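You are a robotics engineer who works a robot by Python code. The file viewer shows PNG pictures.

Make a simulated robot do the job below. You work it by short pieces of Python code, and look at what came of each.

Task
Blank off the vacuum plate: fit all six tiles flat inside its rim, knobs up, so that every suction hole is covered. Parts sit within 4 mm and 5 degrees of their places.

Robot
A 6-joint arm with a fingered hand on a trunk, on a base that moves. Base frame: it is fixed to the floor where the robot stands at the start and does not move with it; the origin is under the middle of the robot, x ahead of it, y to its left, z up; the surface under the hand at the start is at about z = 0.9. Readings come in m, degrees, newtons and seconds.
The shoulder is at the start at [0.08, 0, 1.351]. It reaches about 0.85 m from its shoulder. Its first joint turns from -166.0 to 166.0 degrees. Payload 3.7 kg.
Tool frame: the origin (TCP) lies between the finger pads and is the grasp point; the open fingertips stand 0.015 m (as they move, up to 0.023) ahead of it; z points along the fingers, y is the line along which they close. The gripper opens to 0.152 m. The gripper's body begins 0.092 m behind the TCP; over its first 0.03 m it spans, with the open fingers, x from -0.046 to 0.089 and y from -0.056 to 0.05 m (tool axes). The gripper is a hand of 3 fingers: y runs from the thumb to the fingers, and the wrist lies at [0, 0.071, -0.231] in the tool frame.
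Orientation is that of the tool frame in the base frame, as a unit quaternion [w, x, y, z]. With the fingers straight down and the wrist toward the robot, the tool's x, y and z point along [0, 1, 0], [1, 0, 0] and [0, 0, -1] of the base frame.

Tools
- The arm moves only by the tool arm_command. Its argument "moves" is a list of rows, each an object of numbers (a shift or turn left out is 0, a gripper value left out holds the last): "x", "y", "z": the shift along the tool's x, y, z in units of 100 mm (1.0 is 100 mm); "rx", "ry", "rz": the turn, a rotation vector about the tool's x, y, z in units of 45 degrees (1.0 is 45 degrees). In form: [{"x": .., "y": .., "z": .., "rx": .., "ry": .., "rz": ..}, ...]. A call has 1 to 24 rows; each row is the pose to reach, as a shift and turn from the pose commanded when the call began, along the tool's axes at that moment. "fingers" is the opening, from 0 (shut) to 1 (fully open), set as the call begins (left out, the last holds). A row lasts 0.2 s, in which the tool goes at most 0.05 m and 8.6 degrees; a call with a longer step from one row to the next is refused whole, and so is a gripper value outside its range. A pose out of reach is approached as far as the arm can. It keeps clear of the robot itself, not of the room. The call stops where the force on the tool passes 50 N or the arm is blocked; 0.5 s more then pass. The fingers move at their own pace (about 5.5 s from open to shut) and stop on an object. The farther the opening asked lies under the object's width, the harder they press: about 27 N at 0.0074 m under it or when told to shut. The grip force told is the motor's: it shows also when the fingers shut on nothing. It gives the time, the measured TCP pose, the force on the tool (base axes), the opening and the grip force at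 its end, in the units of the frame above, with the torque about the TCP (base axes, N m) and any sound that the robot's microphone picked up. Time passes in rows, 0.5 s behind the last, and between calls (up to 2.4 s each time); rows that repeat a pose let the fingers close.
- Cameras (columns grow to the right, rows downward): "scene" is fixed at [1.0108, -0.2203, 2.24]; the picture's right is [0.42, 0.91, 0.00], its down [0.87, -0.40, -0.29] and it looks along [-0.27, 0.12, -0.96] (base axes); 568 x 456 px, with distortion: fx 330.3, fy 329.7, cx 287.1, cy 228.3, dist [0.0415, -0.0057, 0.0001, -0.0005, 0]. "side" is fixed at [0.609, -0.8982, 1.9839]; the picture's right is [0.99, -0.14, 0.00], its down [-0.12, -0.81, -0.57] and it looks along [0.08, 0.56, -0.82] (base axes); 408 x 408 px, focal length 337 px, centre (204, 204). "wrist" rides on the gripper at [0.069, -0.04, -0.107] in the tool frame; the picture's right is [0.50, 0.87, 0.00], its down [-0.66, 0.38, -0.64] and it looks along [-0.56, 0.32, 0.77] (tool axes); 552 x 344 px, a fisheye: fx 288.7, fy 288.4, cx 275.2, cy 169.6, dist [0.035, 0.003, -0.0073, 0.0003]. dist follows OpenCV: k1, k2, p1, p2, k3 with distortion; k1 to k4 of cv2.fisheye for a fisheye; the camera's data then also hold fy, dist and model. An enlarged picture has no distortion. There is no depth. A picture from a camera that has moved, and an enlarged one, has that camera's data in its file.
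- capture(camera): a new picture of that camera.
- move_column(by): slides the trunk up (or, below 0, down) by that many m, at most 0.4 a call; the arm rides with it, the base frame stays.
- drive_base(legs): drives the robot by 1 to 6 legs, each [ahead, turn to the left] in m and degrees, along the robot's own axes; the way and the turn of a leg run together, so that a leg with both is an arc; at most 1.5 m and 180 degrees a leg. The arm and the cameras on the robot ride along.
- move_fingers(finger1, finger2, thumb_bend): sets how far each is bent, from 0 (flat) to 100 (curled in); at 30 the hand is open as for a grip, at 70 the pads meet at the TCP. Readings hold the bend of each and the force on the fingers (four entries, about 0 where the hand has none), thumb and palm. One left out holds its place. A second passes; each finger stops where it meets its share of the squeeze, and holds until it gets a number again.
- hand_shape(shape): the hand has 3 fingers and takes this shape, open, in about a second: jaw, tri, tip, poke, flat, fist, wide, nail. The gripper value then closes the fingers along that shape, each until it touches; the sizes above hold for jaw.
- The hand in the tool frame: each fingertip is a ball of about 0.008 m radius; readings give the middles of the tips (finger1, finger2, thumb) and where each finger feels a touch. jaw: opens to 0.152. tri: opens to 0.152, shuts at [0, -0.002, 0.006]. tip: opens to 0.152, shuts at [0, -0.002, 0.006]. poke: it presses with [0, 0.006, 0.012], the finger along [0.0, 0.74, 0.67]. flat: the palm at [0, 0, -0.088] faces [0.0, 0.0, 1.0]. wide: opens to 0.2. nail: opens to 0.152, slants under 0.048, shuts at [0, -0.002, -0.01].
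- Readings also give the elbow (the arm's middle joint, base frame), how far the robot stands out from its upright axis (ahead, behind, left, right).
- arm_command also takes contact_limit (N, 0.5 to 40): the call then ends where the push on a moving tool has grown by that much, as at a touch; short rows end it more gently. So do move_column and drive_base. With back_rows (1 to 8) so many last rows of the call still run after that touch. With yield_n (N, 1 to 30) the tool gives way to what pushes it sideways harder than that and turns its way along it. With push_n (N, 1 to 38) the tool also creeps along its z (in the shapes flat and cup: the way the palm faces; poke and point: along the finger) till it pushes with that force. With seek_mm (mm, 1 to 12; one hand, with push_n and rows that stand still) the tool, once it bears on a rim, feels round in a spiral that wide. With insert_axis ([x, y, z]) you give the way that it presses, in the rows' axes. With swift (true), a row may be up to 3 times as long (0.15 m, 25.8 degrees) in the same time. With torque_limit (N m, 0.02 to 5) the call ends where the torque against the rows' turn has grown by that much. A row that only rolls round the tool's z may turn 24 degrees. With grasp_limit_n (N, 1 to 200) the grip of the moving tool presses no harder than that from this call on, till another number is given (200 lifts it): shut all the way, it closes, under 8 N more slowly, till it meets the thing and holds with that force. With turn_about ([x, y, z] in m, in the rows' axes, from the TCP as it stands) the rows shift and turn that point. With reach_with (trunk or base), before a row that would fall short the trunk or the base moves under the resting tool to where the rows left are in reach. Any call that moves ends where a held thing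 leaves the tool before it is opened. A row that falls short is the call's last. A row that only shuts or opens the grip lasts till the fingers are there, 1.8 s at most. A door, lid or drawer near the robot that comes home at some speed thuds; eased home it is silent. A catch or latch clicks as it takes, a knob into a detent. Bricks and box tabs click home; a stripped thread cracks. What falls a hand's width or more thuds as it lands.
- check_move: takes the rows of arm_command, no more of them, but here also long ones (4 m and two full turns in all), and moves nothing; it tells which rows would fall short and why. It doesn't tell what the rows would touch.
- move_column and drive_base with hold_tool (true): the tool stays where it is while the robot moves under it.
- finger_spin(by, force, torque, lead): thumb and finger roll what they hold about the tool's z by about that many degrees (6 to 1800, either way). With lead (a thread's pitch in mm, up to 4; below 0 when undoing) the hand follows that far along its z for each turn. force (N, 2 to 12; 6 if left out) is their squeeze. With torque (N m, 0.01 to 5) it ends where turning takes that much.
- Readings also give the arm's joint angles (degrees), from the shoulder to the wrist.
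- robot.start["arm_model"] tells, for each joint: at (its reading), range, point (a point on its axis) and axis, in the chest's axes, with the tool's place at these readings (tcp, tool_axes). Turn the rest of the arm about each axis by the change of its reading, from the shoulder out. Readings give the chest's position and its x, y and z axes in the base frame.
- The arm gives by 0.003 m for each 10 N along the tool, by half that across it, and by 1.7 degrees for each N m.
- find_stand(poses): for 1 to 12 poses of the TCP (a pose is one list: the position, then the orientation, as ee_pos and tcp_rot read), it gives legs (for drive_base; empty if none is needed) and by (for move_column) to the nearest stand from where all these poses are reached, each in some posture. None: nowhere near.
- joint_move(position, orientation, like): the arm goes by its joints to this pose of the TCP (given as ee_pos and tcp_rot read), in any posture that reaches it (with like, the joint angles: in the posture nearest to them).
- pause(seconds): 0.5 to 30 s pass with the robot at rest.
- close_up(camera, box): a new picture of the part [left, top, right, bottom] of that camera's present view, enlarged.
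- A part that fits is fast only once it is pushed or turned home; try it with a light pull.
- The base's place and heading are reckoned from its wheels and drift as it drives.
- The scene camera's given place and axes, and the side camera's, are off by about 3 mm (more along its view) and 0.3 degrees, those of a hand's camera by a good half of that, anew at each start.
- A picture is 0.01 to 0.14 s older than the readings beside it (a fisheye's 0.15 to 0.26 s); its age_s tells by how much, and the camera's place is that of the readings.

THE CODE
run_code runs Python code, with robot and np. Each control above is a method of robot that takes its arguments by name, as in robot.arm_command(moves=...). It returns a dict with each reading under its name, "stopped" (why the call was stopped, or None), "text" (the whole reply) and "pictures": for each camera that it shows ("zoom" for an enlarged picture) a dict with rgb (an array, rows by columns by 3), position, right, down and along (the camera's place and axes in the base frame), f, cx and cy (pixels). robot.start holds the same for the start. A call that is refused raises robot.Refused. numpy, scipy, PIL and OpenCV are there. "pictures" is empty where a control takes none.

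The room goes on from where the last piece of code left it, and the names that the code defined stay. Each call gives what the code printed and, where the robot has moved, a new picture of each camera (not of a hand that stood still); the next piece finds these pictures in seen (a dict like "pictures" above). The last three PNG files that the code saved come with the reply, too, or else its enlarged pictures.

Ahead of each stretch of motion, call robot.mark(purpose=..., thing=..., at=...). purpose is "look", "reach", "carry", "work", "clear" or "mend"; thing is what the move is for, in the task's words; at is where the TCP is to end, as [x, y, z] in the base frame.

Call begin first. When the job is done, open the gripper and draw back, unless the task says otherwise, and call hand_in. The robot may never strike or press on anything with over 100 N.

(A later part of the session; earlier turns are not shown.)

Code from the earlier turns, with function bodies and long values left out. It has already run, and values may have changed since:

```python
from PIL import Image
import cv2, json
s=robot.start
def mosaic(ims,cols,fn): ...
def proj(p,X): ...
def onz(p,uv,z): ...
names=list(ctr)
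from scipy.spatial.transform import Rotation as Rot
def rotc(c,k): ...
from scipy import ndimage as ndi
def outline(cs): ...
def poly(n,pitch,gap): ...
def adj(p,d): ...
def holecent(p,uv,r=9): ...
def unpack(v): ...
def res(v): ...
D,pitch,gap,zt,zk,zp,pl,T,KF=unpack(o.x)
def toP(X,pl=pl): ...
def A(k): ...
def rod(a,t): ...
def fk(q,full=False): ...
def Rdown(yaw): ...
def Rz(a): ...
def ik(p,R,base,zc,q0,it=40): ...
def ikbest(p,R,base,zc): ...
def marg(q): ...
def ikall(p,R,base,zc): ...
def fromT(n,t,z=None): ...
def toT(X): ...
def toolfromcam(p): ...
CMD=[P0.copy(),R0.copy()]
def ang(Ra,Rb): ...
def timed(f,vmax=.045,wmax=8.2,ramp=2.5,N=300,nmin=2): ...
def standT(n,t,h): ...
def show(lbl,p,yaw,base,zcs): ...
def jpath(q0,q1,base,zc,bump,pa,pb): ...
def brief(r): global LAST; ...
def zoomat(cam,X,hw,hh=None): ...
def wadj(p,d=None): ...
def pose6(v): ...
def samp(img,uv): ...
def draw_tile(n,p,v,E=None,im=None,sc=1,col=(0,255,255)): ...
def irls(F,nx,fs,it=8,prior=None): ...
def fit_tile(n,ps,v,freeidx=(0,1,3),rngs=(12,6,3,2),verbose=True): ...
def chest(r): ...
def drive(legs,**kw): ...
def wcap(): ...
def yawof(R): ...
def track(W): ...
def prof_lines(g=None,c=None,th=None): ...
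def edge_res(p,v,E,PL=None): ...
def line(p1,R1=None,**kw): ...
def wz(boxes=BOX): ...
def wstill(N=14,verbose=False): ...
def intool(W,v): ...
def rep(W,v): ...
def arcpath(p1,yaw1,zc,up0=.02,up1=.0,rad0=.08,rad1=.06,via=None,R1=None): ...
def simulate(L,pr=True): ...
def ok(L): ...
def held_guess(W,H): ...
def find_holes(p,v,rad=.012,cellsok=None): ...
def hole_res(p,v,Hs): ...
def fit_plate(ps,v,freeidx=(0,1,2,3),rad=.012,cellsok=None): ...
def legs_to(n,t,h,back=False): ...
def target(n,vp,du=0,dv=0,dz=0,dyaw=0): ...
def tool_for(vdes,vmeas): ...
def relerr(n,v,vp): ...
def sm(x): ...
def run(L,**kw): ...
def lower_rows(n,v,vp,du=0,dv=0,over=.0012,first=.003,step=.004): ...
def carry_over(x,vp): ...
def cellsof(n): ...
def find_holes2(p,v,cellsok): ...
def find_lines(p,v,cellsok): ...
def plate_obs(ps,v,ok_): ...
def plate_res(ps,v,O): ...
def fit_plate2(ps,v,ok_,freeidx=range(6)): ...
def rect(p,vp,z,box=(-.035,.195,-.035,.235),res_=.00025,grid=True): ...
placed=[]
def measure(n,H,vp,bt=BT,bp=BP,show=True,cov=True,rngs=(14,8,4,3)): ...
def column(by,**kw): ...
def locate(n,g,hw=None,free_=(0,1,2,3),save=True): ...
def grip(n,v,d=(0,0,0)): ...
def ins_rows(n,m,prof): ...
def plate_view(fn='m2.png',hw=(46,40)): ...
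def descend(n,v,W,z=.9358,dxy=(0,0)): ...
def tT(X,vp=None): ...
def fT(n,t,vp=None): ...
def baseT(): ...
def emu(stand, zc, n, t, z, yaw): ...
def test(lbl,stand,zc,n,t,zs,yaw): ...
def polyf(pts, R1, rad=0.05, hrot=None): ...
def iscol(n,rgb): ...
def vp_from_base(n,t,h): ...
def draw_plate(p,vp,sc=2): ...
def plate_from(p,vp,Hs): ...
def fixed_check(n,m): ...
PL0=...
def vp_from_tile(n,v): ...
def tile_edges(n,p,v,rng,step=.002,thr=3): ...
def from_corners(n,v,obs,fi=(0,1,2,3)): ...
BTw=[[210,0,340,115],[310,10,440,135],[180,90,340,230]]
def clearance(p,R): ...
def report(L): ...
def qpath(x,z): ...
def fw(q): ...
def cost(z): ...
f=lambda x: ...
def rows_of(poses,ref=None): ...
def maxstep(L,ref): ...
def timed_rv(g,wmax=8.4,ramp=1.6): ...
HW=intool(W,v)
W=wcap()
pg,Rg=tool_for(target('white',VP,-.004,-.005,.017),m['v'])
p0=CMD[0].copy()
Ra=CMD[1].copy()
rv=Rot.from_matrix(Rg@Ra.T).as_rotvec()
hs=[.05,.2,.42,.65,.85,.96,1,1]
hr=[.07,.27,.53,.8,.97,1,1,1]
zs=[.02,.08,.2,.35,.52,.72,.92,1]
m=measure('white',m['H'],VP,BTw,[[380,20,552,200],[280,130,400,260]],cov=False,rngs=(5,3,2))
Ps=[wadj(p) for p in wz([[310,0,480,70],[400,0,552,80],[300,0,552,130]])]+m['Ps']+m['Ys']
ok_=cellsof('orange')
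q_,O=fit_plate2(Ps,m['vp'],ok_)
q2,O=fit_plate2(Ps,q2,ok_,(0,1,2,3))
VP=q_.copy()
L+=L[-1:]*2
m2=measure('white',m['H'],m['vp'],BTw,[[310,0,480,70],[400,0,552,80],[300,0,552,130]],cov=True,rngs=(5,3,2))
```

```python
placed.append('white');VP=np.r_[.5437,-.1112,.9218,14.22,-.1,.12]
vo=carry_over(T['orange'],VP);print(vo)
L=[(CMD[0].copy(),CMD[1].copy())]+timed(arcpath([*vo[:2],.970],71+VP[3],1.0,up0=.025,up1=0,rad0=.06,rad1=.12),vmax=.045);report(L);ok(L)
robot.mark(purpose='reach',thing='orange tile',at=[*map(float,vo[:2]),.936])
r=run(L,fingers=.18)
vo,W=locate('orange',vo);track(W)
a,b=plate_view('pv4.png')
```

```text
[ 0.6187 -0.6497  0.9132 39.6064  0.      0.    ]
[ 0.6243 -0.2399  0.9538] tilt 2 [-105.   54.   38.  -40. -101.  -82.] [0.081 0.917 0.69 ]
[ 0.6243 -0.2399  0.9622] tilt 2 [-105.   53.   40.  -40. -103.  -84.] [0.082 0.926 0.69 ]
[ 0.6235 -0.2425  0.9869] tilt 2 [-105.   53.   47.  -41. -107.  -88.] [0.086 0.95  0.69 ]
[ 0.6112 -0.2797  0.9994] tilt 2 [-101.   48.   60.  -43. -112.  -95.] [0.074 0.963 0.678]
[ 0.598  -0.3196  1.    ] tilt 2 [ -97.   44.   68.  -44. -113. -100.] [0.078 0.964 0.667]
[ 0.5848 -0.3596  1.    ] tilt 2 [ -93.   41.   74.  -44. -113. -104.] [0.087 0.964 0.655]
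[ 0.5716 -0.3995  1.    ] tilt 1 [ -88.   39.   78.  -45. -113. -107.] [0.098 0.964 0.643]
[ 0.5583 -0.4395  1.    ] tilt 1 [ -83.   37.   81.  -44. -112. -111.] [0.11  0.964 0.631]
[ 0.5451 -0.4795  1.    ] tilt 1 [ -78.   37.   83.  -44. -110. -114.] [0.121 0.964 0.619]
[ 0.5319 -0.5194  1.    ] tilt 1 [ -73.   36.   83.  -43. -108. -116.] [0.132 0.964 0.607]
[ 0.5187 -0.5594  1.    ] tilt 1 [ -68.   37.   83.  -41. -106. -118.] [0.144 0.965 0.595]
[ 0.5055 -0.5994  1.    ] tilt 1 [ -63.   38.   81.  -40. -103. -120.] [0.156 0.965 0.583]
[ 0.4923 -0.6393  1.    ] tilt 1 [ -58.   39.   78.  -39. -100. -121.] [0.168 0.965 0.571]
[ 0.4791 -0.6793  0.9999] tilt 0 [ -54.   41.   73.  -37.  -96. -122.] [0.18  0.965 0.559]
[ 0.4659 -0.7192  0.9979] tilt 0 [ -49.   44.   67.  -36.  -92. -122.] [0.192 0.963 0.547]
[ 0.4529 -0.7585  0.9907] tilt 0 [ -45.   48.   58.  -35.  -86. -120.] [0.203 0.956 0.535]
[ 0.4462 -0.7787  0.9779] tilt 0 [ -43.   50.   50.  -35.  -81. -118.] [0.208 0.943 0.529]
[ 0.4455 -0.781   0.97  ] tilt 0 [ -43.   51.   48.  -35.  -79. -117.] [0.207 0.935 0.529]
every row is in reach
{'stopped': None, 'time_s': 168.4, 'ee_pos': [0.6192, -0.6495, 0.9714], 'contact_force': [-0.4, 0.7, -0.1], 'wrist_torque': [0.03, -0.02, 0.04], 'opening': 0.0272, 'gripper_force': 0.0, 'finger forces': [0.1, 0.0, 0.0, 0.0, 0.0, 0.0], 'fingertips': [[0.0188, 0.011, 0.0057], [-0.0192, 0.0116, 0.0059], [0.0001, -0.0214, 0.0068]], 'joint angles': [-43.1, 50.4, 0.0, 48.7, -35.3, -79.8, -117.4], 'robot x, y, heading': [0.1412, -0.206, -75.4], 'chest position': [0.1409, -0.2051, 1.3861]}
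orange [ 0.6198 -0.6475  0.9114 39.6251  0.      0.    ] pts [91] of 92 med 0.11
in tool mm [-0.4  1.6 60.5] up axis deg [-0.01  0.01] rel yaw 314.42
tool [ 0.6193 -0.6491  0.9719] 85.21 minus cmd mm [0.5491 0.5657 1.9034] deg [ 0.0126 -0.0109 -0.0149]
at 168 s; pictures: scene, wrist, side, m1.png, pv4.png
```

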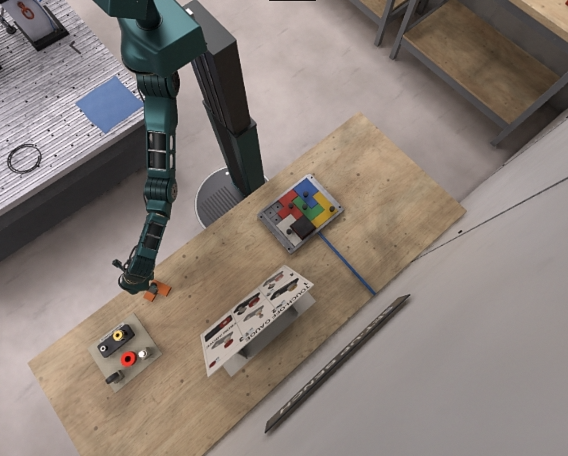

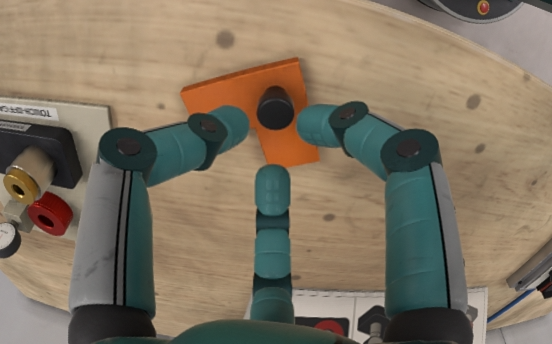

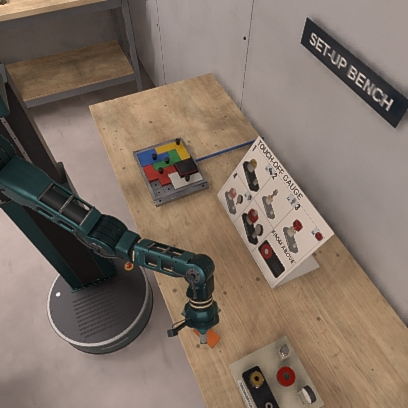

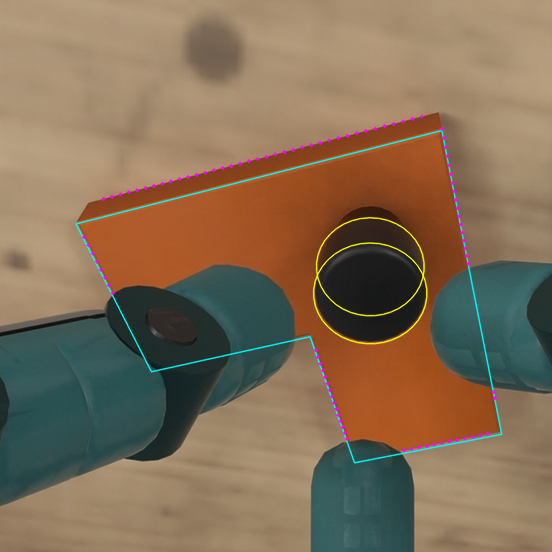

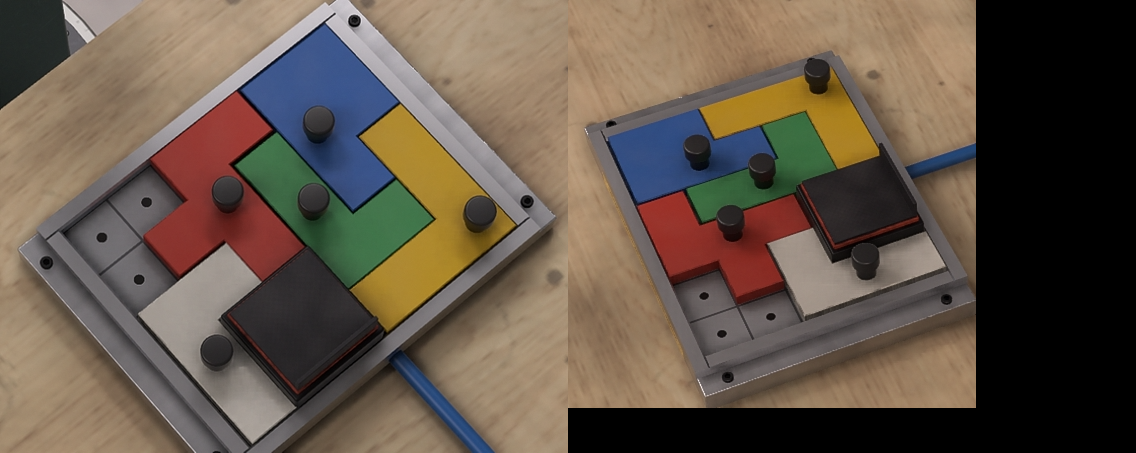

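```python
vo,W=descend('orange',vo,W,z=.9362)
t,_=intool(W,vo);assert np.linalg.norm(t[:2])<.004 and .020<t[2]<.028
d=np.r_[(vo[:3]-toolfromcam(W)[0])[:2],0] if np.linalg.norm(t[:2])>.0015 else np.zeros(3)
vo,W=grip('orange',vo,d);HO_=intool(W,vo)
pg,Rg=tool_for(target('orange',VP,-.0015,-.001,.018),np.r_[vo[:4],VP[4:]])
L=timed(arcpath(pg,0,.992,up0=.012,up1=.004,R1=Rg,via=fT(.50,-.51)),vmax=.04,ramp=3);L+=L[-1:]*3;simulate(L);ok(L)
robot.mark(purpose='carry',thing='orange tile',at=[*map(float,pg[:2]),.956])
r=run(L)
BTo=[[140,50,340,150],[190,90,360,240]];BPo=[[60,130,280,320],[280,100,500,300]]
W=wcap();track(W);Ys=[wadj(p) for p in wz(BTo)];Ps=[wadj(p) for p in wz(BPo)]
v,Es=fit_tile('orange',Ys,held_guess(W,HO_),range(6),(10,6,3,2));rep(W,v);relerr('orange',v,VP)
m=dict(W=W,v=v,vp=VP.copy(),H=intool(W,v),Ys=Ys,Ps=Ps)
mosaic([draw_tile('orange',p,v,E) for p,E in zip(Ys,Es)]+[p['rgb'] for p in Ps],2,'m1.png')
vfc=fixed_check('orange',m)
```

```text
{'stopped': None, 'time_s': 169.8, 'ee_pos': [0.6222, -0.6474, 0.9345], 'contact_force': [1.1, -0.2, -0.4], 'wrist_torque': [0.01, 0.0, 0.01], 'opening': 0.0333, 'gripper_force': 0.1, 'finger forces': [0.1, 0.1, 0.0, 0.1, 0.0, 0.0], 'fingertips': [[0.0224, 0.0133, 0.0064], [-0.0221, 0.0116, 0.0055], [-0.0003, -0.0256, 0.0053]], 'joint angles': [-43.5, 51.1, 0.0, 39.3, -36.7, -72.9, -111.8], 'robot x, y, heading': [0.1412, -0.206, -75.4], 'chest position': [0.1409, -0.2054, 1.3861]}
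orange [ 0.6198 -0.6495  0.9112 39.6517  0.      0.    ] pts [92] of 93 med 0.09
in tool mm [ 2.2 -1.  23.6] up axis deg [-0.08  0.11] rel yaw 314.31
tool [ 0.6221 -0.6487  0.9349] 85.34 minus cmd mm [ 2.7942 -0.6513 -0.2409] deg [ 0.1061 -0.0894  0.1189]
{'stopped': None, 'time_s': 171.1, 'ee_pos': [0.6195, -0.6473, 0.9347], 'contact_force': [0.5, -0.3, -0.2], 'wrist_torque': [0.04, 0.02, 0.02], 'opening': 0.017, 'gripper_force': 18.8, 'finger forces': [15.2, 13.7, 0.0, 0.0, 15.9, 0.1], 'fingertips': [[0.0136, 0.0085, 0.0059], [-0.0142, 0.0081, 0.0051], [-0.0002, -0.0159, 0.0056]], 'joint angles': [-43.2, 50.8, 0.0, 39.9, -36.6, -73.1, -112.2], 'robot x, y, heading': [0.1412, -0.206, -75.4], 'chest position': [0.1411, -0.2056, 1.3861]}
mean force: [-0.13, 0.24, 0.34]
orange [ 0.6205 -0.6486  0.9111 39.4777  0.      0.    ] pts [82] of 82 med 0.1
in tool mm [-0.4  0.2 23.2] up axis deg [0.02 0.04] rel yaw 314.27
[ 0.617  -0.6489  0.9416] 85.2 [ -43.   50.   42.  -36.  -75. -114.] 0.0
[ 0.6169 -0.6466  0.9607] 85.5 [ -43.   50.   48.  -35.  -79. -117.] 0.0
[ 0.6158 -0.6243  0.9828] 88.1 [ -45.   46.   60.  -34.  -85. -122.] 0.0
[ 0.6136 -0.5867  0.9913] 92.6 [ -48.   41.   72.  -34.  -90. -127.] 0.1
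[ 0.6108 -0.548   0.992 ] 97.2 [ -52.   37.   80.  -33.  -93. -130.] 0.0
[ 0.6075 -0.5093  0.992 ] 101.8 [ -56.   33.   87.  -33.  -96. -133.] 0.0
[ 0.6036 -0.4707  0.992 ] 106.4 [ -60.   30.   93.  -33.  -98. -135.] 0.0
[ 0.5992 -0.4322  0.992 ] 111.0 [ -64.   27.   98.  -33. -100. -136.] 0.0
[ 0.5943 -0.3937  0.992 ] 115.7 [ -69.   25.  102.  -34. -101. -137.] 0.0
[ 0.5888 -0.3553  0.992 ] 120.3 [ -74.   23.  106.  -34. -102. -137.] 0.0
[ 0.5827 -0.317   0.992 ] 125.0 [ -79.   22.  108.  -34. -104. -138.] 0.0
[ 0.5761 -0.2787  0.992 ] 129.7 [ -85.   21.  110.  -35. -104. -138.] 0.0
[ 0.5689 -0.2406  0.992 ] 134.4 [ -90.   20.  111.  -35. -105. -137.] 0.0
[ 0.5612 -0.2026  0.992 ] 139.1 [ -96.   20.  111.  -36. -106. -137.] 0.0
[ 0.5529 -0.1647  0.9919] 143.8 [-101.   20.  111.  -36. -106. -136.] 0.0
[ 0.5456 -0.1333  0.9895] 147.8 [-105.   20.  110.  -36. -105. -135.] 0.0
[ 0.5415 -0.1164  0.9822] 149.9 [-108.   20.  108.  -36. -104. -134.] 0.0
[ 0.5413 -0.1158  0.9758] 150.0 [-108.   20.  107.  -36. -103. -134.] 0.1
[ 0.5413 -0.1158  0.9758] 150.0 [-108.   20.  107.  -36. -103. -134.] 0.1
[ 0.5413 -0.1158  0.9758] 150.0 [-108.   20.  107.  -36. -103. -134.] 0.1
[ 0.5413 -0.1158  0.9758] 150.0 [-108.   20.  107.  -36. -103. -134.] 0.1
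every row is in reach
{'stopped': None, 'time_s': 175.8, 'ee_pos': [0.543, -0.1161, 0.9756], 'contact_force': [0.7, -0.3, -0.9], 'wrist_torque': [-0.06, 0.02, 0.02], 'opening': 0.017, 'gripper_force': 27.2, 'finger forces': [24.0, 22.6, 0.0, 0.0, 25.4, 0.1], 'fingertips': [[0.0136, 0.0085, 0.0059], [-0.0142, 0.0081, 0.0051], [-0.0004, -0.0152, 0.006]], 'joint angles': [-108.1, 19.8, 0.0, 107.2, -36.1, -102.9, -133.4], 'robot x, y, heading': [0.1412, -0.206, -75.4], 'chest position': [0.141, -0.2053, 1.3861]}
mean force: [0.28, -0.1, -0.83]
tool [ 0.5427 -0.1163  0.9766] 149.88 minus cmd mm [ 1.4132 -0.5328  0.8301] deg [-0.3183 -0.2177 -0.0869]
orange [  0.5427  -0.1156   0.9547 103.9546  -0.052    0.2118] pts [72, 70] of 142 med 0.06
in tool mm [-0.7  0.5 21.9] up axis deg [ 0.05 -0.34] rel yaw 314.08
orange off its place: u,v,z mm [-2.11 -4.03 20.9 ] rot u,v,z deg [ 0.07  0.08 -0.27]
orange [  0.5487  -0.1007   0.9546 105.9786  -0.052    0.2118] pts [77, 83] of 160 med 0.11
orange off its place: u,v,z mm [-2.81 -4.8  22.23] rot u,v,z deg [ 0.01  0.22 -0.14]
at 176 s; pictures: scene, wrist, side, m1.png, fc.png
```

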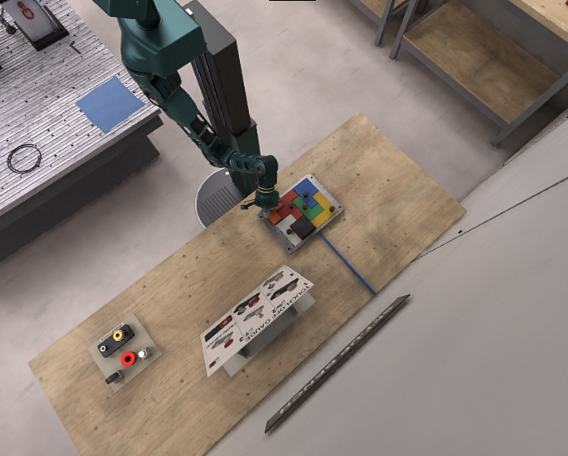

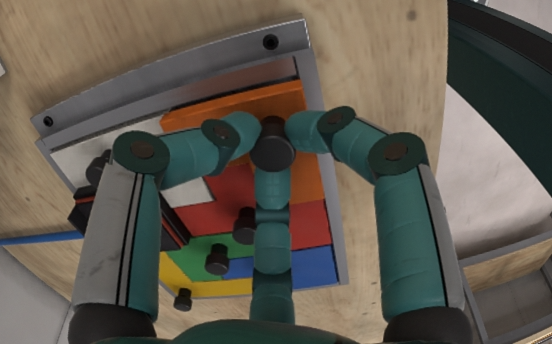

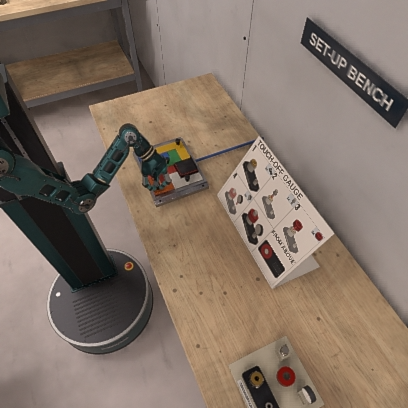

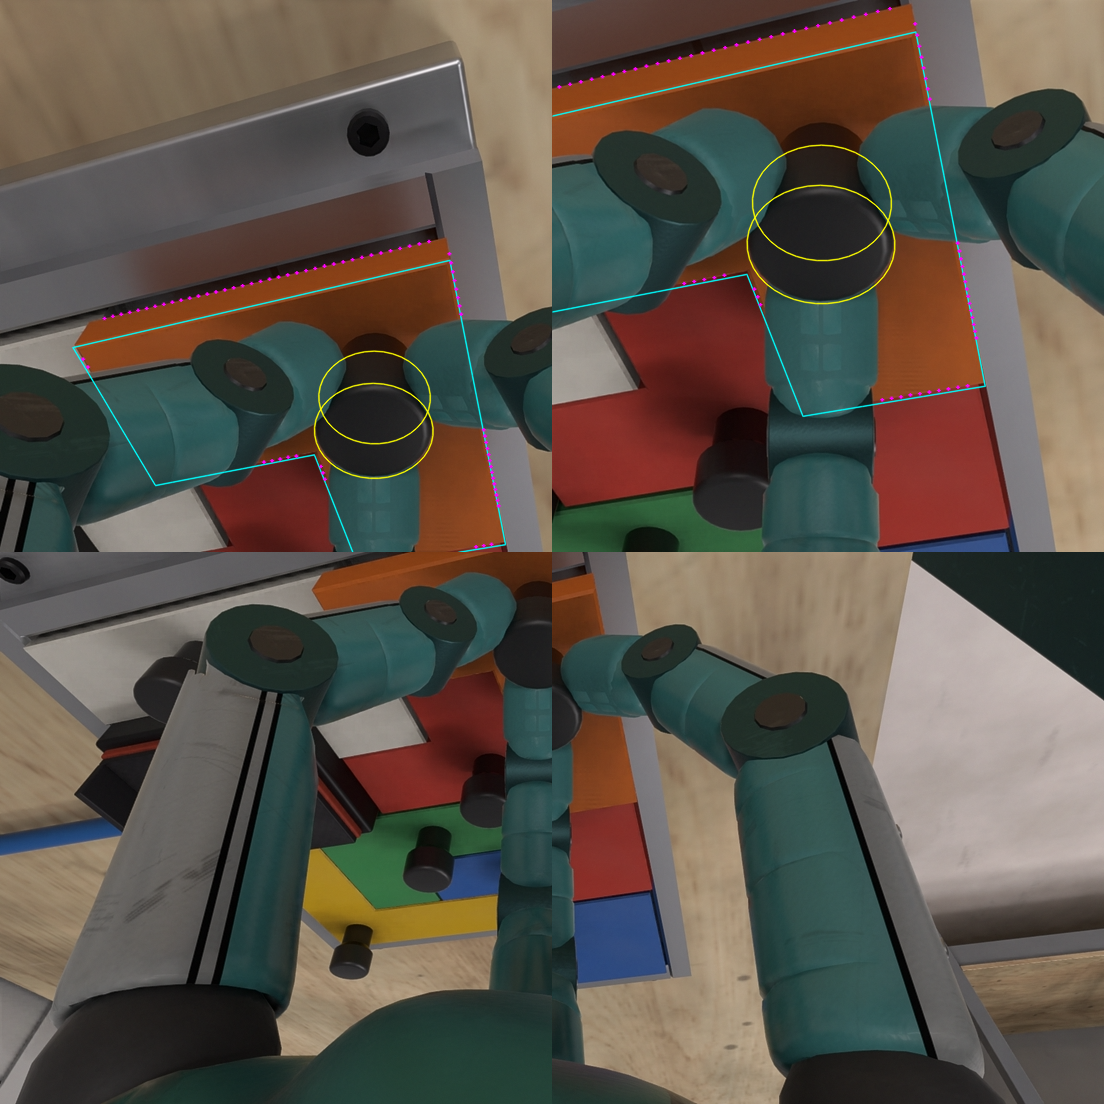

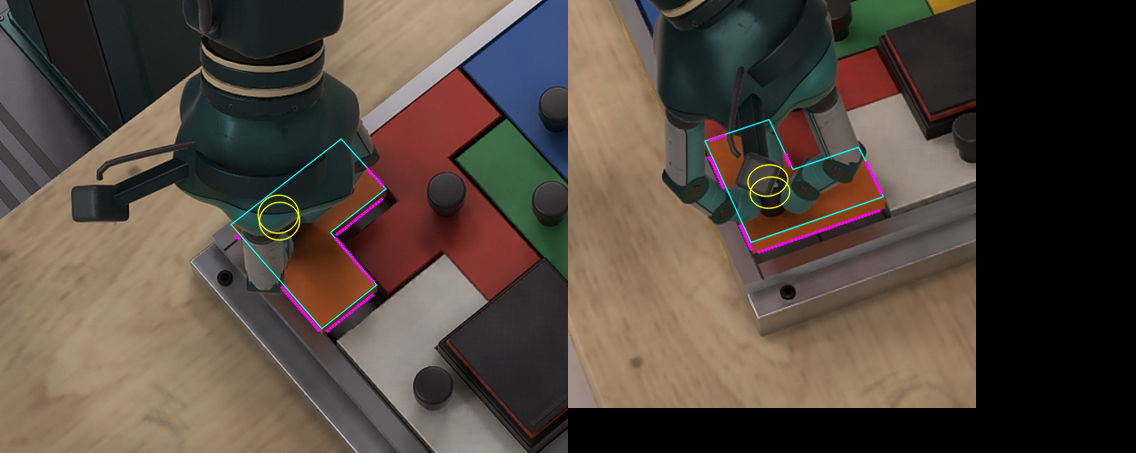

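```python
t_,Rp=pose6(VP);vq=VP.copy();vq[:3]+=Rp@np.array([.55,.3,-.6])*1e-3;vq[3]-=.08;m['vp']=vq;relerr('orange',m['v'],vq)
X=onz(Ys[0],[(274,273)],vq[2])[0];print('grid line u (nominal .02)',Rp.T@(X-vq[:3]))
L=ins_rows('orange',m,[(-1.9,-2,18),(-1.5,-1.1,13.8),(-1.2,-.8,10.2),(.6,.9,9.0),(.5,.8,7),(.1,.4,3),(0,.3,-1.8)]);L+=L[-1:]*2
r=run(L,contact_limit=6)
W=wcap();track(W);Ys2=[wadj(p) for p in wz(BTo)]
vg_=held_guess(W,m['H']);relerr('orange',vg_,vq)
X=np.r_[pl[:2],.935]+[.01,.02,0]
mosaic([draw_tile('orange',p,vg_) for p in Ys2]+[zoomat('scene',X,38,30)['rgb'],zoomat('side',X,30)['rgb']],2,'m1.png')
```

```text
orange off its place: u,v,z mm [-2.65 -4.33 21.5 ] rot u,v,z deg [ 0.07  0.08 -0.19]
grid line u (nominal .02) [ 0.0199 -0.0158  0.    ]
{'stopped': None, 'time_s': 178.1, 'ee_pos': [0.5446, -0.1092, 0.9542], 'contact_force': [-0.4, -1.1, 3.8], 'wrist_torque': [0.0, 0.01, 0.01], 'opening': 0.0171, 'gripper_force': 26.8, 'finger forces': [24.9, 23.2, 0.0, 0.1, 26.6, 0.0], 'fingertips': [[0.0138, 0.0073, 0.0049], [-0.0142, 0.0081, 0.0051], [-0.0004, -0.0152, 0.006]], 'joint angles': [-108.7, 19.0, 0.0, 103.1, -35.8, -99.1, -130.0], 'robot x, y, heading': [0.1412, -0.206, -75.4], 'chest position': [0.1404, -0.207, 1.3849]}
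mean force: [-0.62, -0.09, 2.91]
tool [ 0.5442 -0.1099  0.955 ] 149.91 minus cmd mm [1.5296 0.7375 2.5776] deg [-0.1726 -0.2481 -0.2359]
orange off its place: u,v,z mm [ 0.44  1.55 -0.05] rot u,v,z deg [ 0.13 -0.06 -0.15]
at 178 s; pictures: scene, wrist, side, m1.png
```

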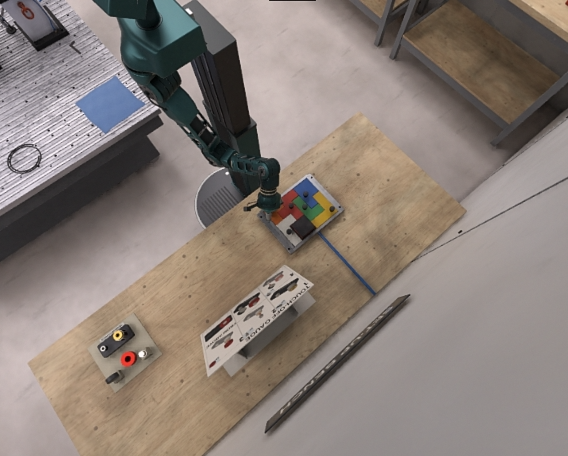

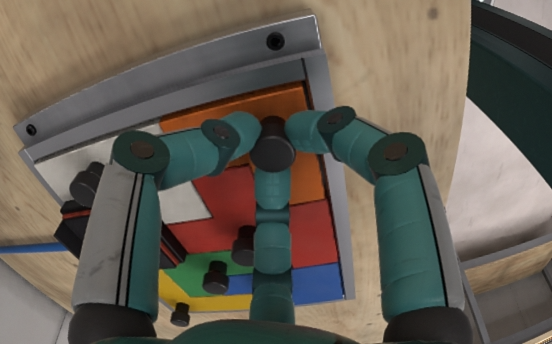

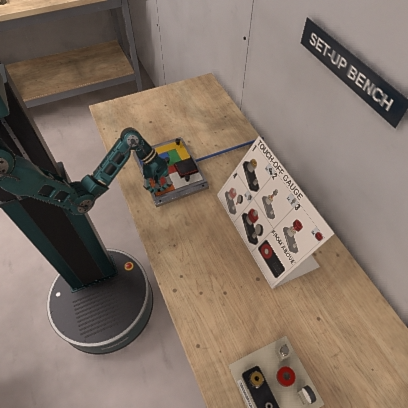

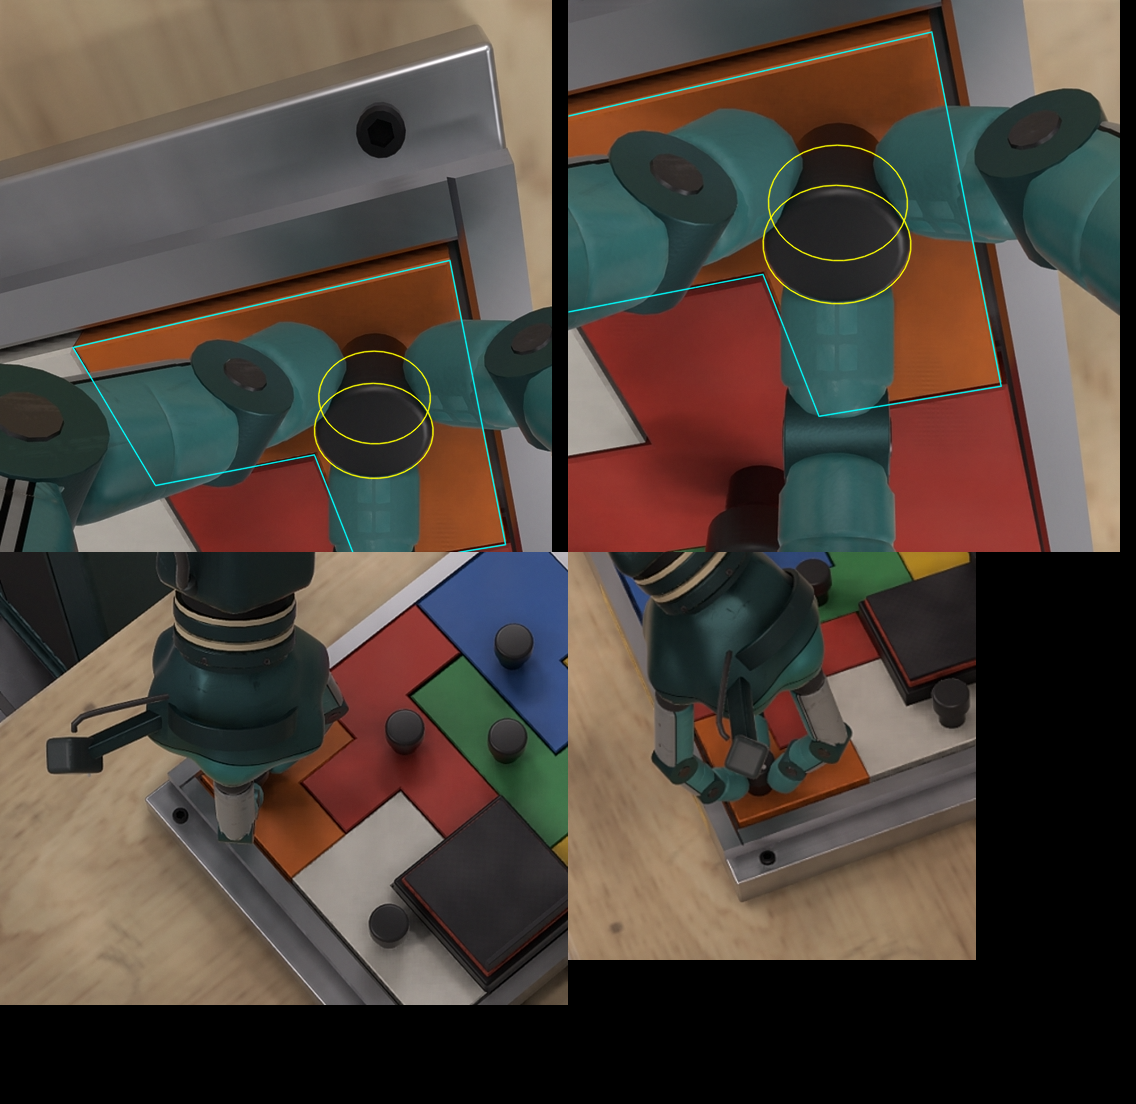

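```python
placed.append('orange')
pre=[(CMD[0]+[0,0,z],CMD[1].copy()) for z in(.0004,.0008,.0012,.0016)]
L=pre+timed(polyf([CMD[0]+[0,0,.055],np.r_[fT(.49,-.43),1.07]],Rdown(142+VP[3])),vmax=.04);simulate(L);ok(L)
robot.mark(purpose='clear',thing='orange tile',at=list(map(float,L[-1][0])))
r=run(L,fingers=1.0)
a,b=plate_view('pv5.png')
def knob_fit(ps,X0):
    # fit the head's silhouette (a short cylinder) in the fixed cameras
    X=X0.copy();an=np.linspace(0,2*np.pi,90);N=np.c_[np.cos(an[:-1:2]),np.sin(an[:-1:2])]
    C=np.concatenate([np.c_[r_*np.cos(an),r_*np.sin(an),0*an+h] for r_,h in((.0095,.024),(.011,.0225),(.011,.0135),(.0095,.012))])
    for it in range(3):
        O=[]
        for p in ps:
            g=ndi.gaussian_filter(p['rgb'].astype(float),(.7,.7,0));uv=proj(p,X+C)
            for n_ in N:
                k=(uv@n_).argmax();S=np.arange(-3,3.01,.2);d=np.gradient(samp(g,uv[k]+S[:,None]*n_).max(1));j=d.argmax()
                if d[j]>1.2 and 0<j<len(S)-1:O.append((p,k,n_,uv[k]+S[j]*n_))
        x,r_=irls(lambda x:np.array([(proj(p,X+x*1e-3+C[k])[0]-e)@n_ for p,k,n_,e in O]),3,.5,it=3);X+=x*1e-3
    return X
ims=[cv2.resize(p['rgb'],None,fx=2,fy=2,interpolation=cv2.INTER_CUBIC) for p in(a,b)]
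for n in names:
    tg=target(n,PL0);X=knob_fit([a,b],tg[:3]);print(n,'knob off nominal u,v,z mm',np.round(pose6(PL0)[1].T@(X-tg[:3])*1e3,1))
mosaic(ims,2,'final.png')
sc=robot.capture(camera='scene')['pictures']['scene']
Image.fromarray(np.abs(sc['rgb'].astype(int)-s['pictures']['scene']['rgb']).clip(0,85).astype(np.uint8)*3).save('diff.png')
```

```text
[ 0.5427 -0.1107  0.9529] 150.1 [-109.   19.  104.  -35.  -99. -130.] 0.0
[ 0.5427 -0.1107  0.9533] 150.1 [-109.   19.  104.  -35.  -99. -130.] 0.0
[ 0.5427 -0.1107  0.9537] 150.1 [-109.   19.  104.  -35. -100. -130.] 0.0
[ 0.5427 -0.1107  0.9541] 150.1 [-109.   19.  104.  -35. -100. -131.] 0.0
[ 0.5427 -0.1107  0.9599] 150.1 [-109.   19.  104.  -36. -101. -131.] 0.1
[ 0.5427 -0.1108  0.9824] 150.2 [-109.   21.  107.  -36. -104. -134.] 0.0
[ 0.5464 -0.1316  1.0114] 150.8 [-106.   23.  112.  -35. -108. -140.] 0.0
[ 0.5523 -0.1655  1.0257] 151.9 [-100.   23.  116.  -33. -109. -146.] 0.0
[ 0.5585 -0.2005  1.0374] 153.1 [ -95.   23.  119.  -29. -109. -152.] 0.0
[ 0.5646 -0.2355  1.049 ] 154.2 [ -89.   24.  121.  -25. -110. -157.] 0.0
[ 0.5708 -0.2705  1.0607] 155.3 [ -83.   25.  122.  -21. -110. -162.] 0.0
[ 0.5745 -0.2915  1.0677] 156.0 [ -79.   26.  122.  -18. -111. -165.] 0.0
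[ 0.5757 -0.2985  1.07  ] 156.2 [ -78.   27.  122.  -18. -111. -166.] 0.1
every row is in reach
{'stopped': None, 'time_s': 183.7, 'ee_pos': [0.5795, -0.2993, 1.0667], 'contact_force': [0.6, 0.0, 0.4], 'wrist_torque': [0.02, -0.02, 0.05], 'opening': 0.1505, 'gripper_force': 0.0, 'finger forces': [0.0, 0.1, 0.0, 0.0, 0.0, 0.0], 'fingertips': [[0.074, 0.0424, 0.0062], [-0.0727, 0.0417, 0.0066], [-0.0004, -0.0854, 0.0059]], 'joint angles': [-77.7, 26.3, 0.0, 121.3, -17.4, -109.7, -165.8], 'robot x, y, heading': [0.1412, -0.206, -75.4], 'chest position': [0.1409, -0.2066, 1.3849]}
blue knob off nominal u,v,z mm [ 0.5  1.  -0. ]
red knob off nominal u,v,z mm [-0.3  1.4 -1.9]
green knob off nominal u,v,z mm [ 1.1  0.8 -0.2]
yellow knob off nominal u,v,z mm [ 0.8  0.9 -0.2]
orange knob off nominal u,v,z mm [ 0.7  0.8 -1.5]
white knob off nominal u,v,z mm [ 0.7  0.8 -0. ]
at 184 s; pictures: scene, wrist, side, pv5.png, diff.png
```

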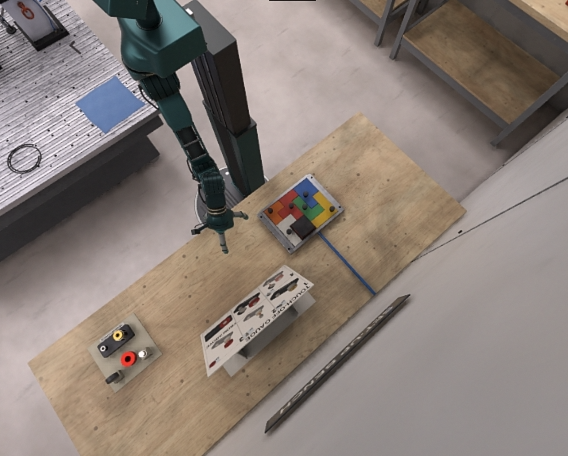

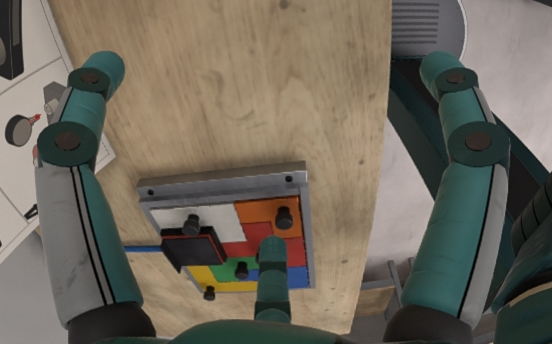

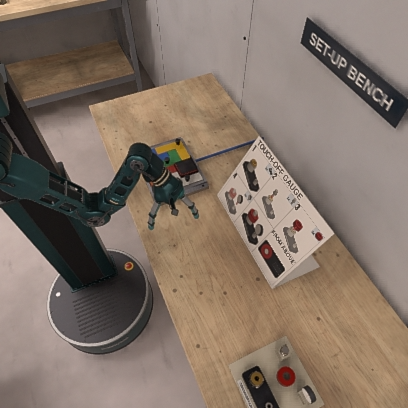

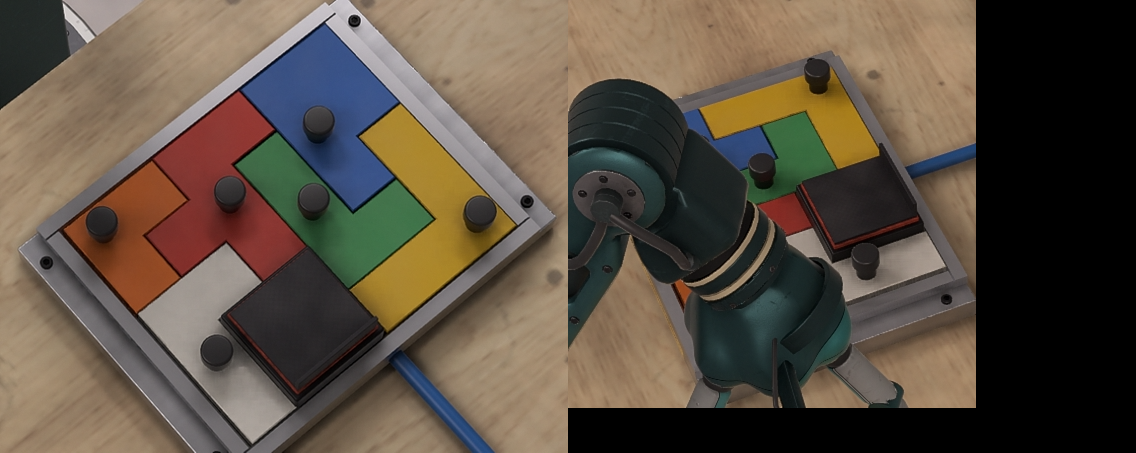

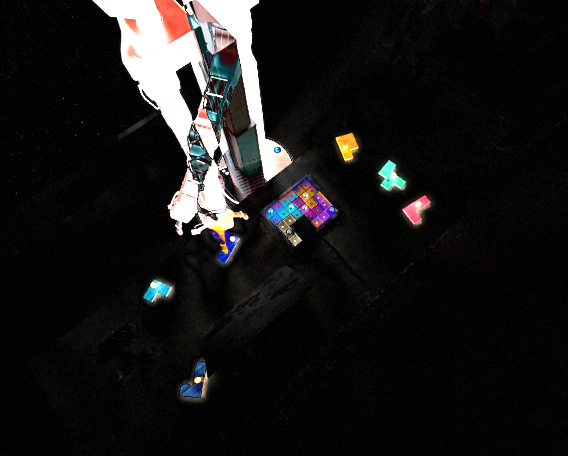

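```python
cs=wz([[130,150,330,310],[215,175,325,265]])
mosaic([c['rgb'] for c in cs],2,'last.png')
```

```text
at 184 s; pictures: last.png
```

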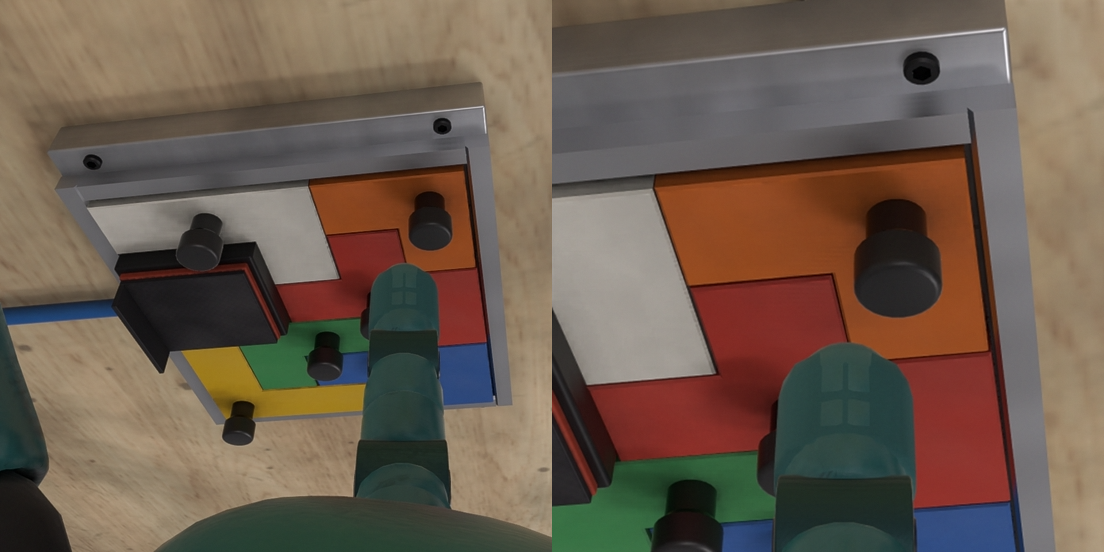

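Request:
hand_in()

```text
Handed in.
```

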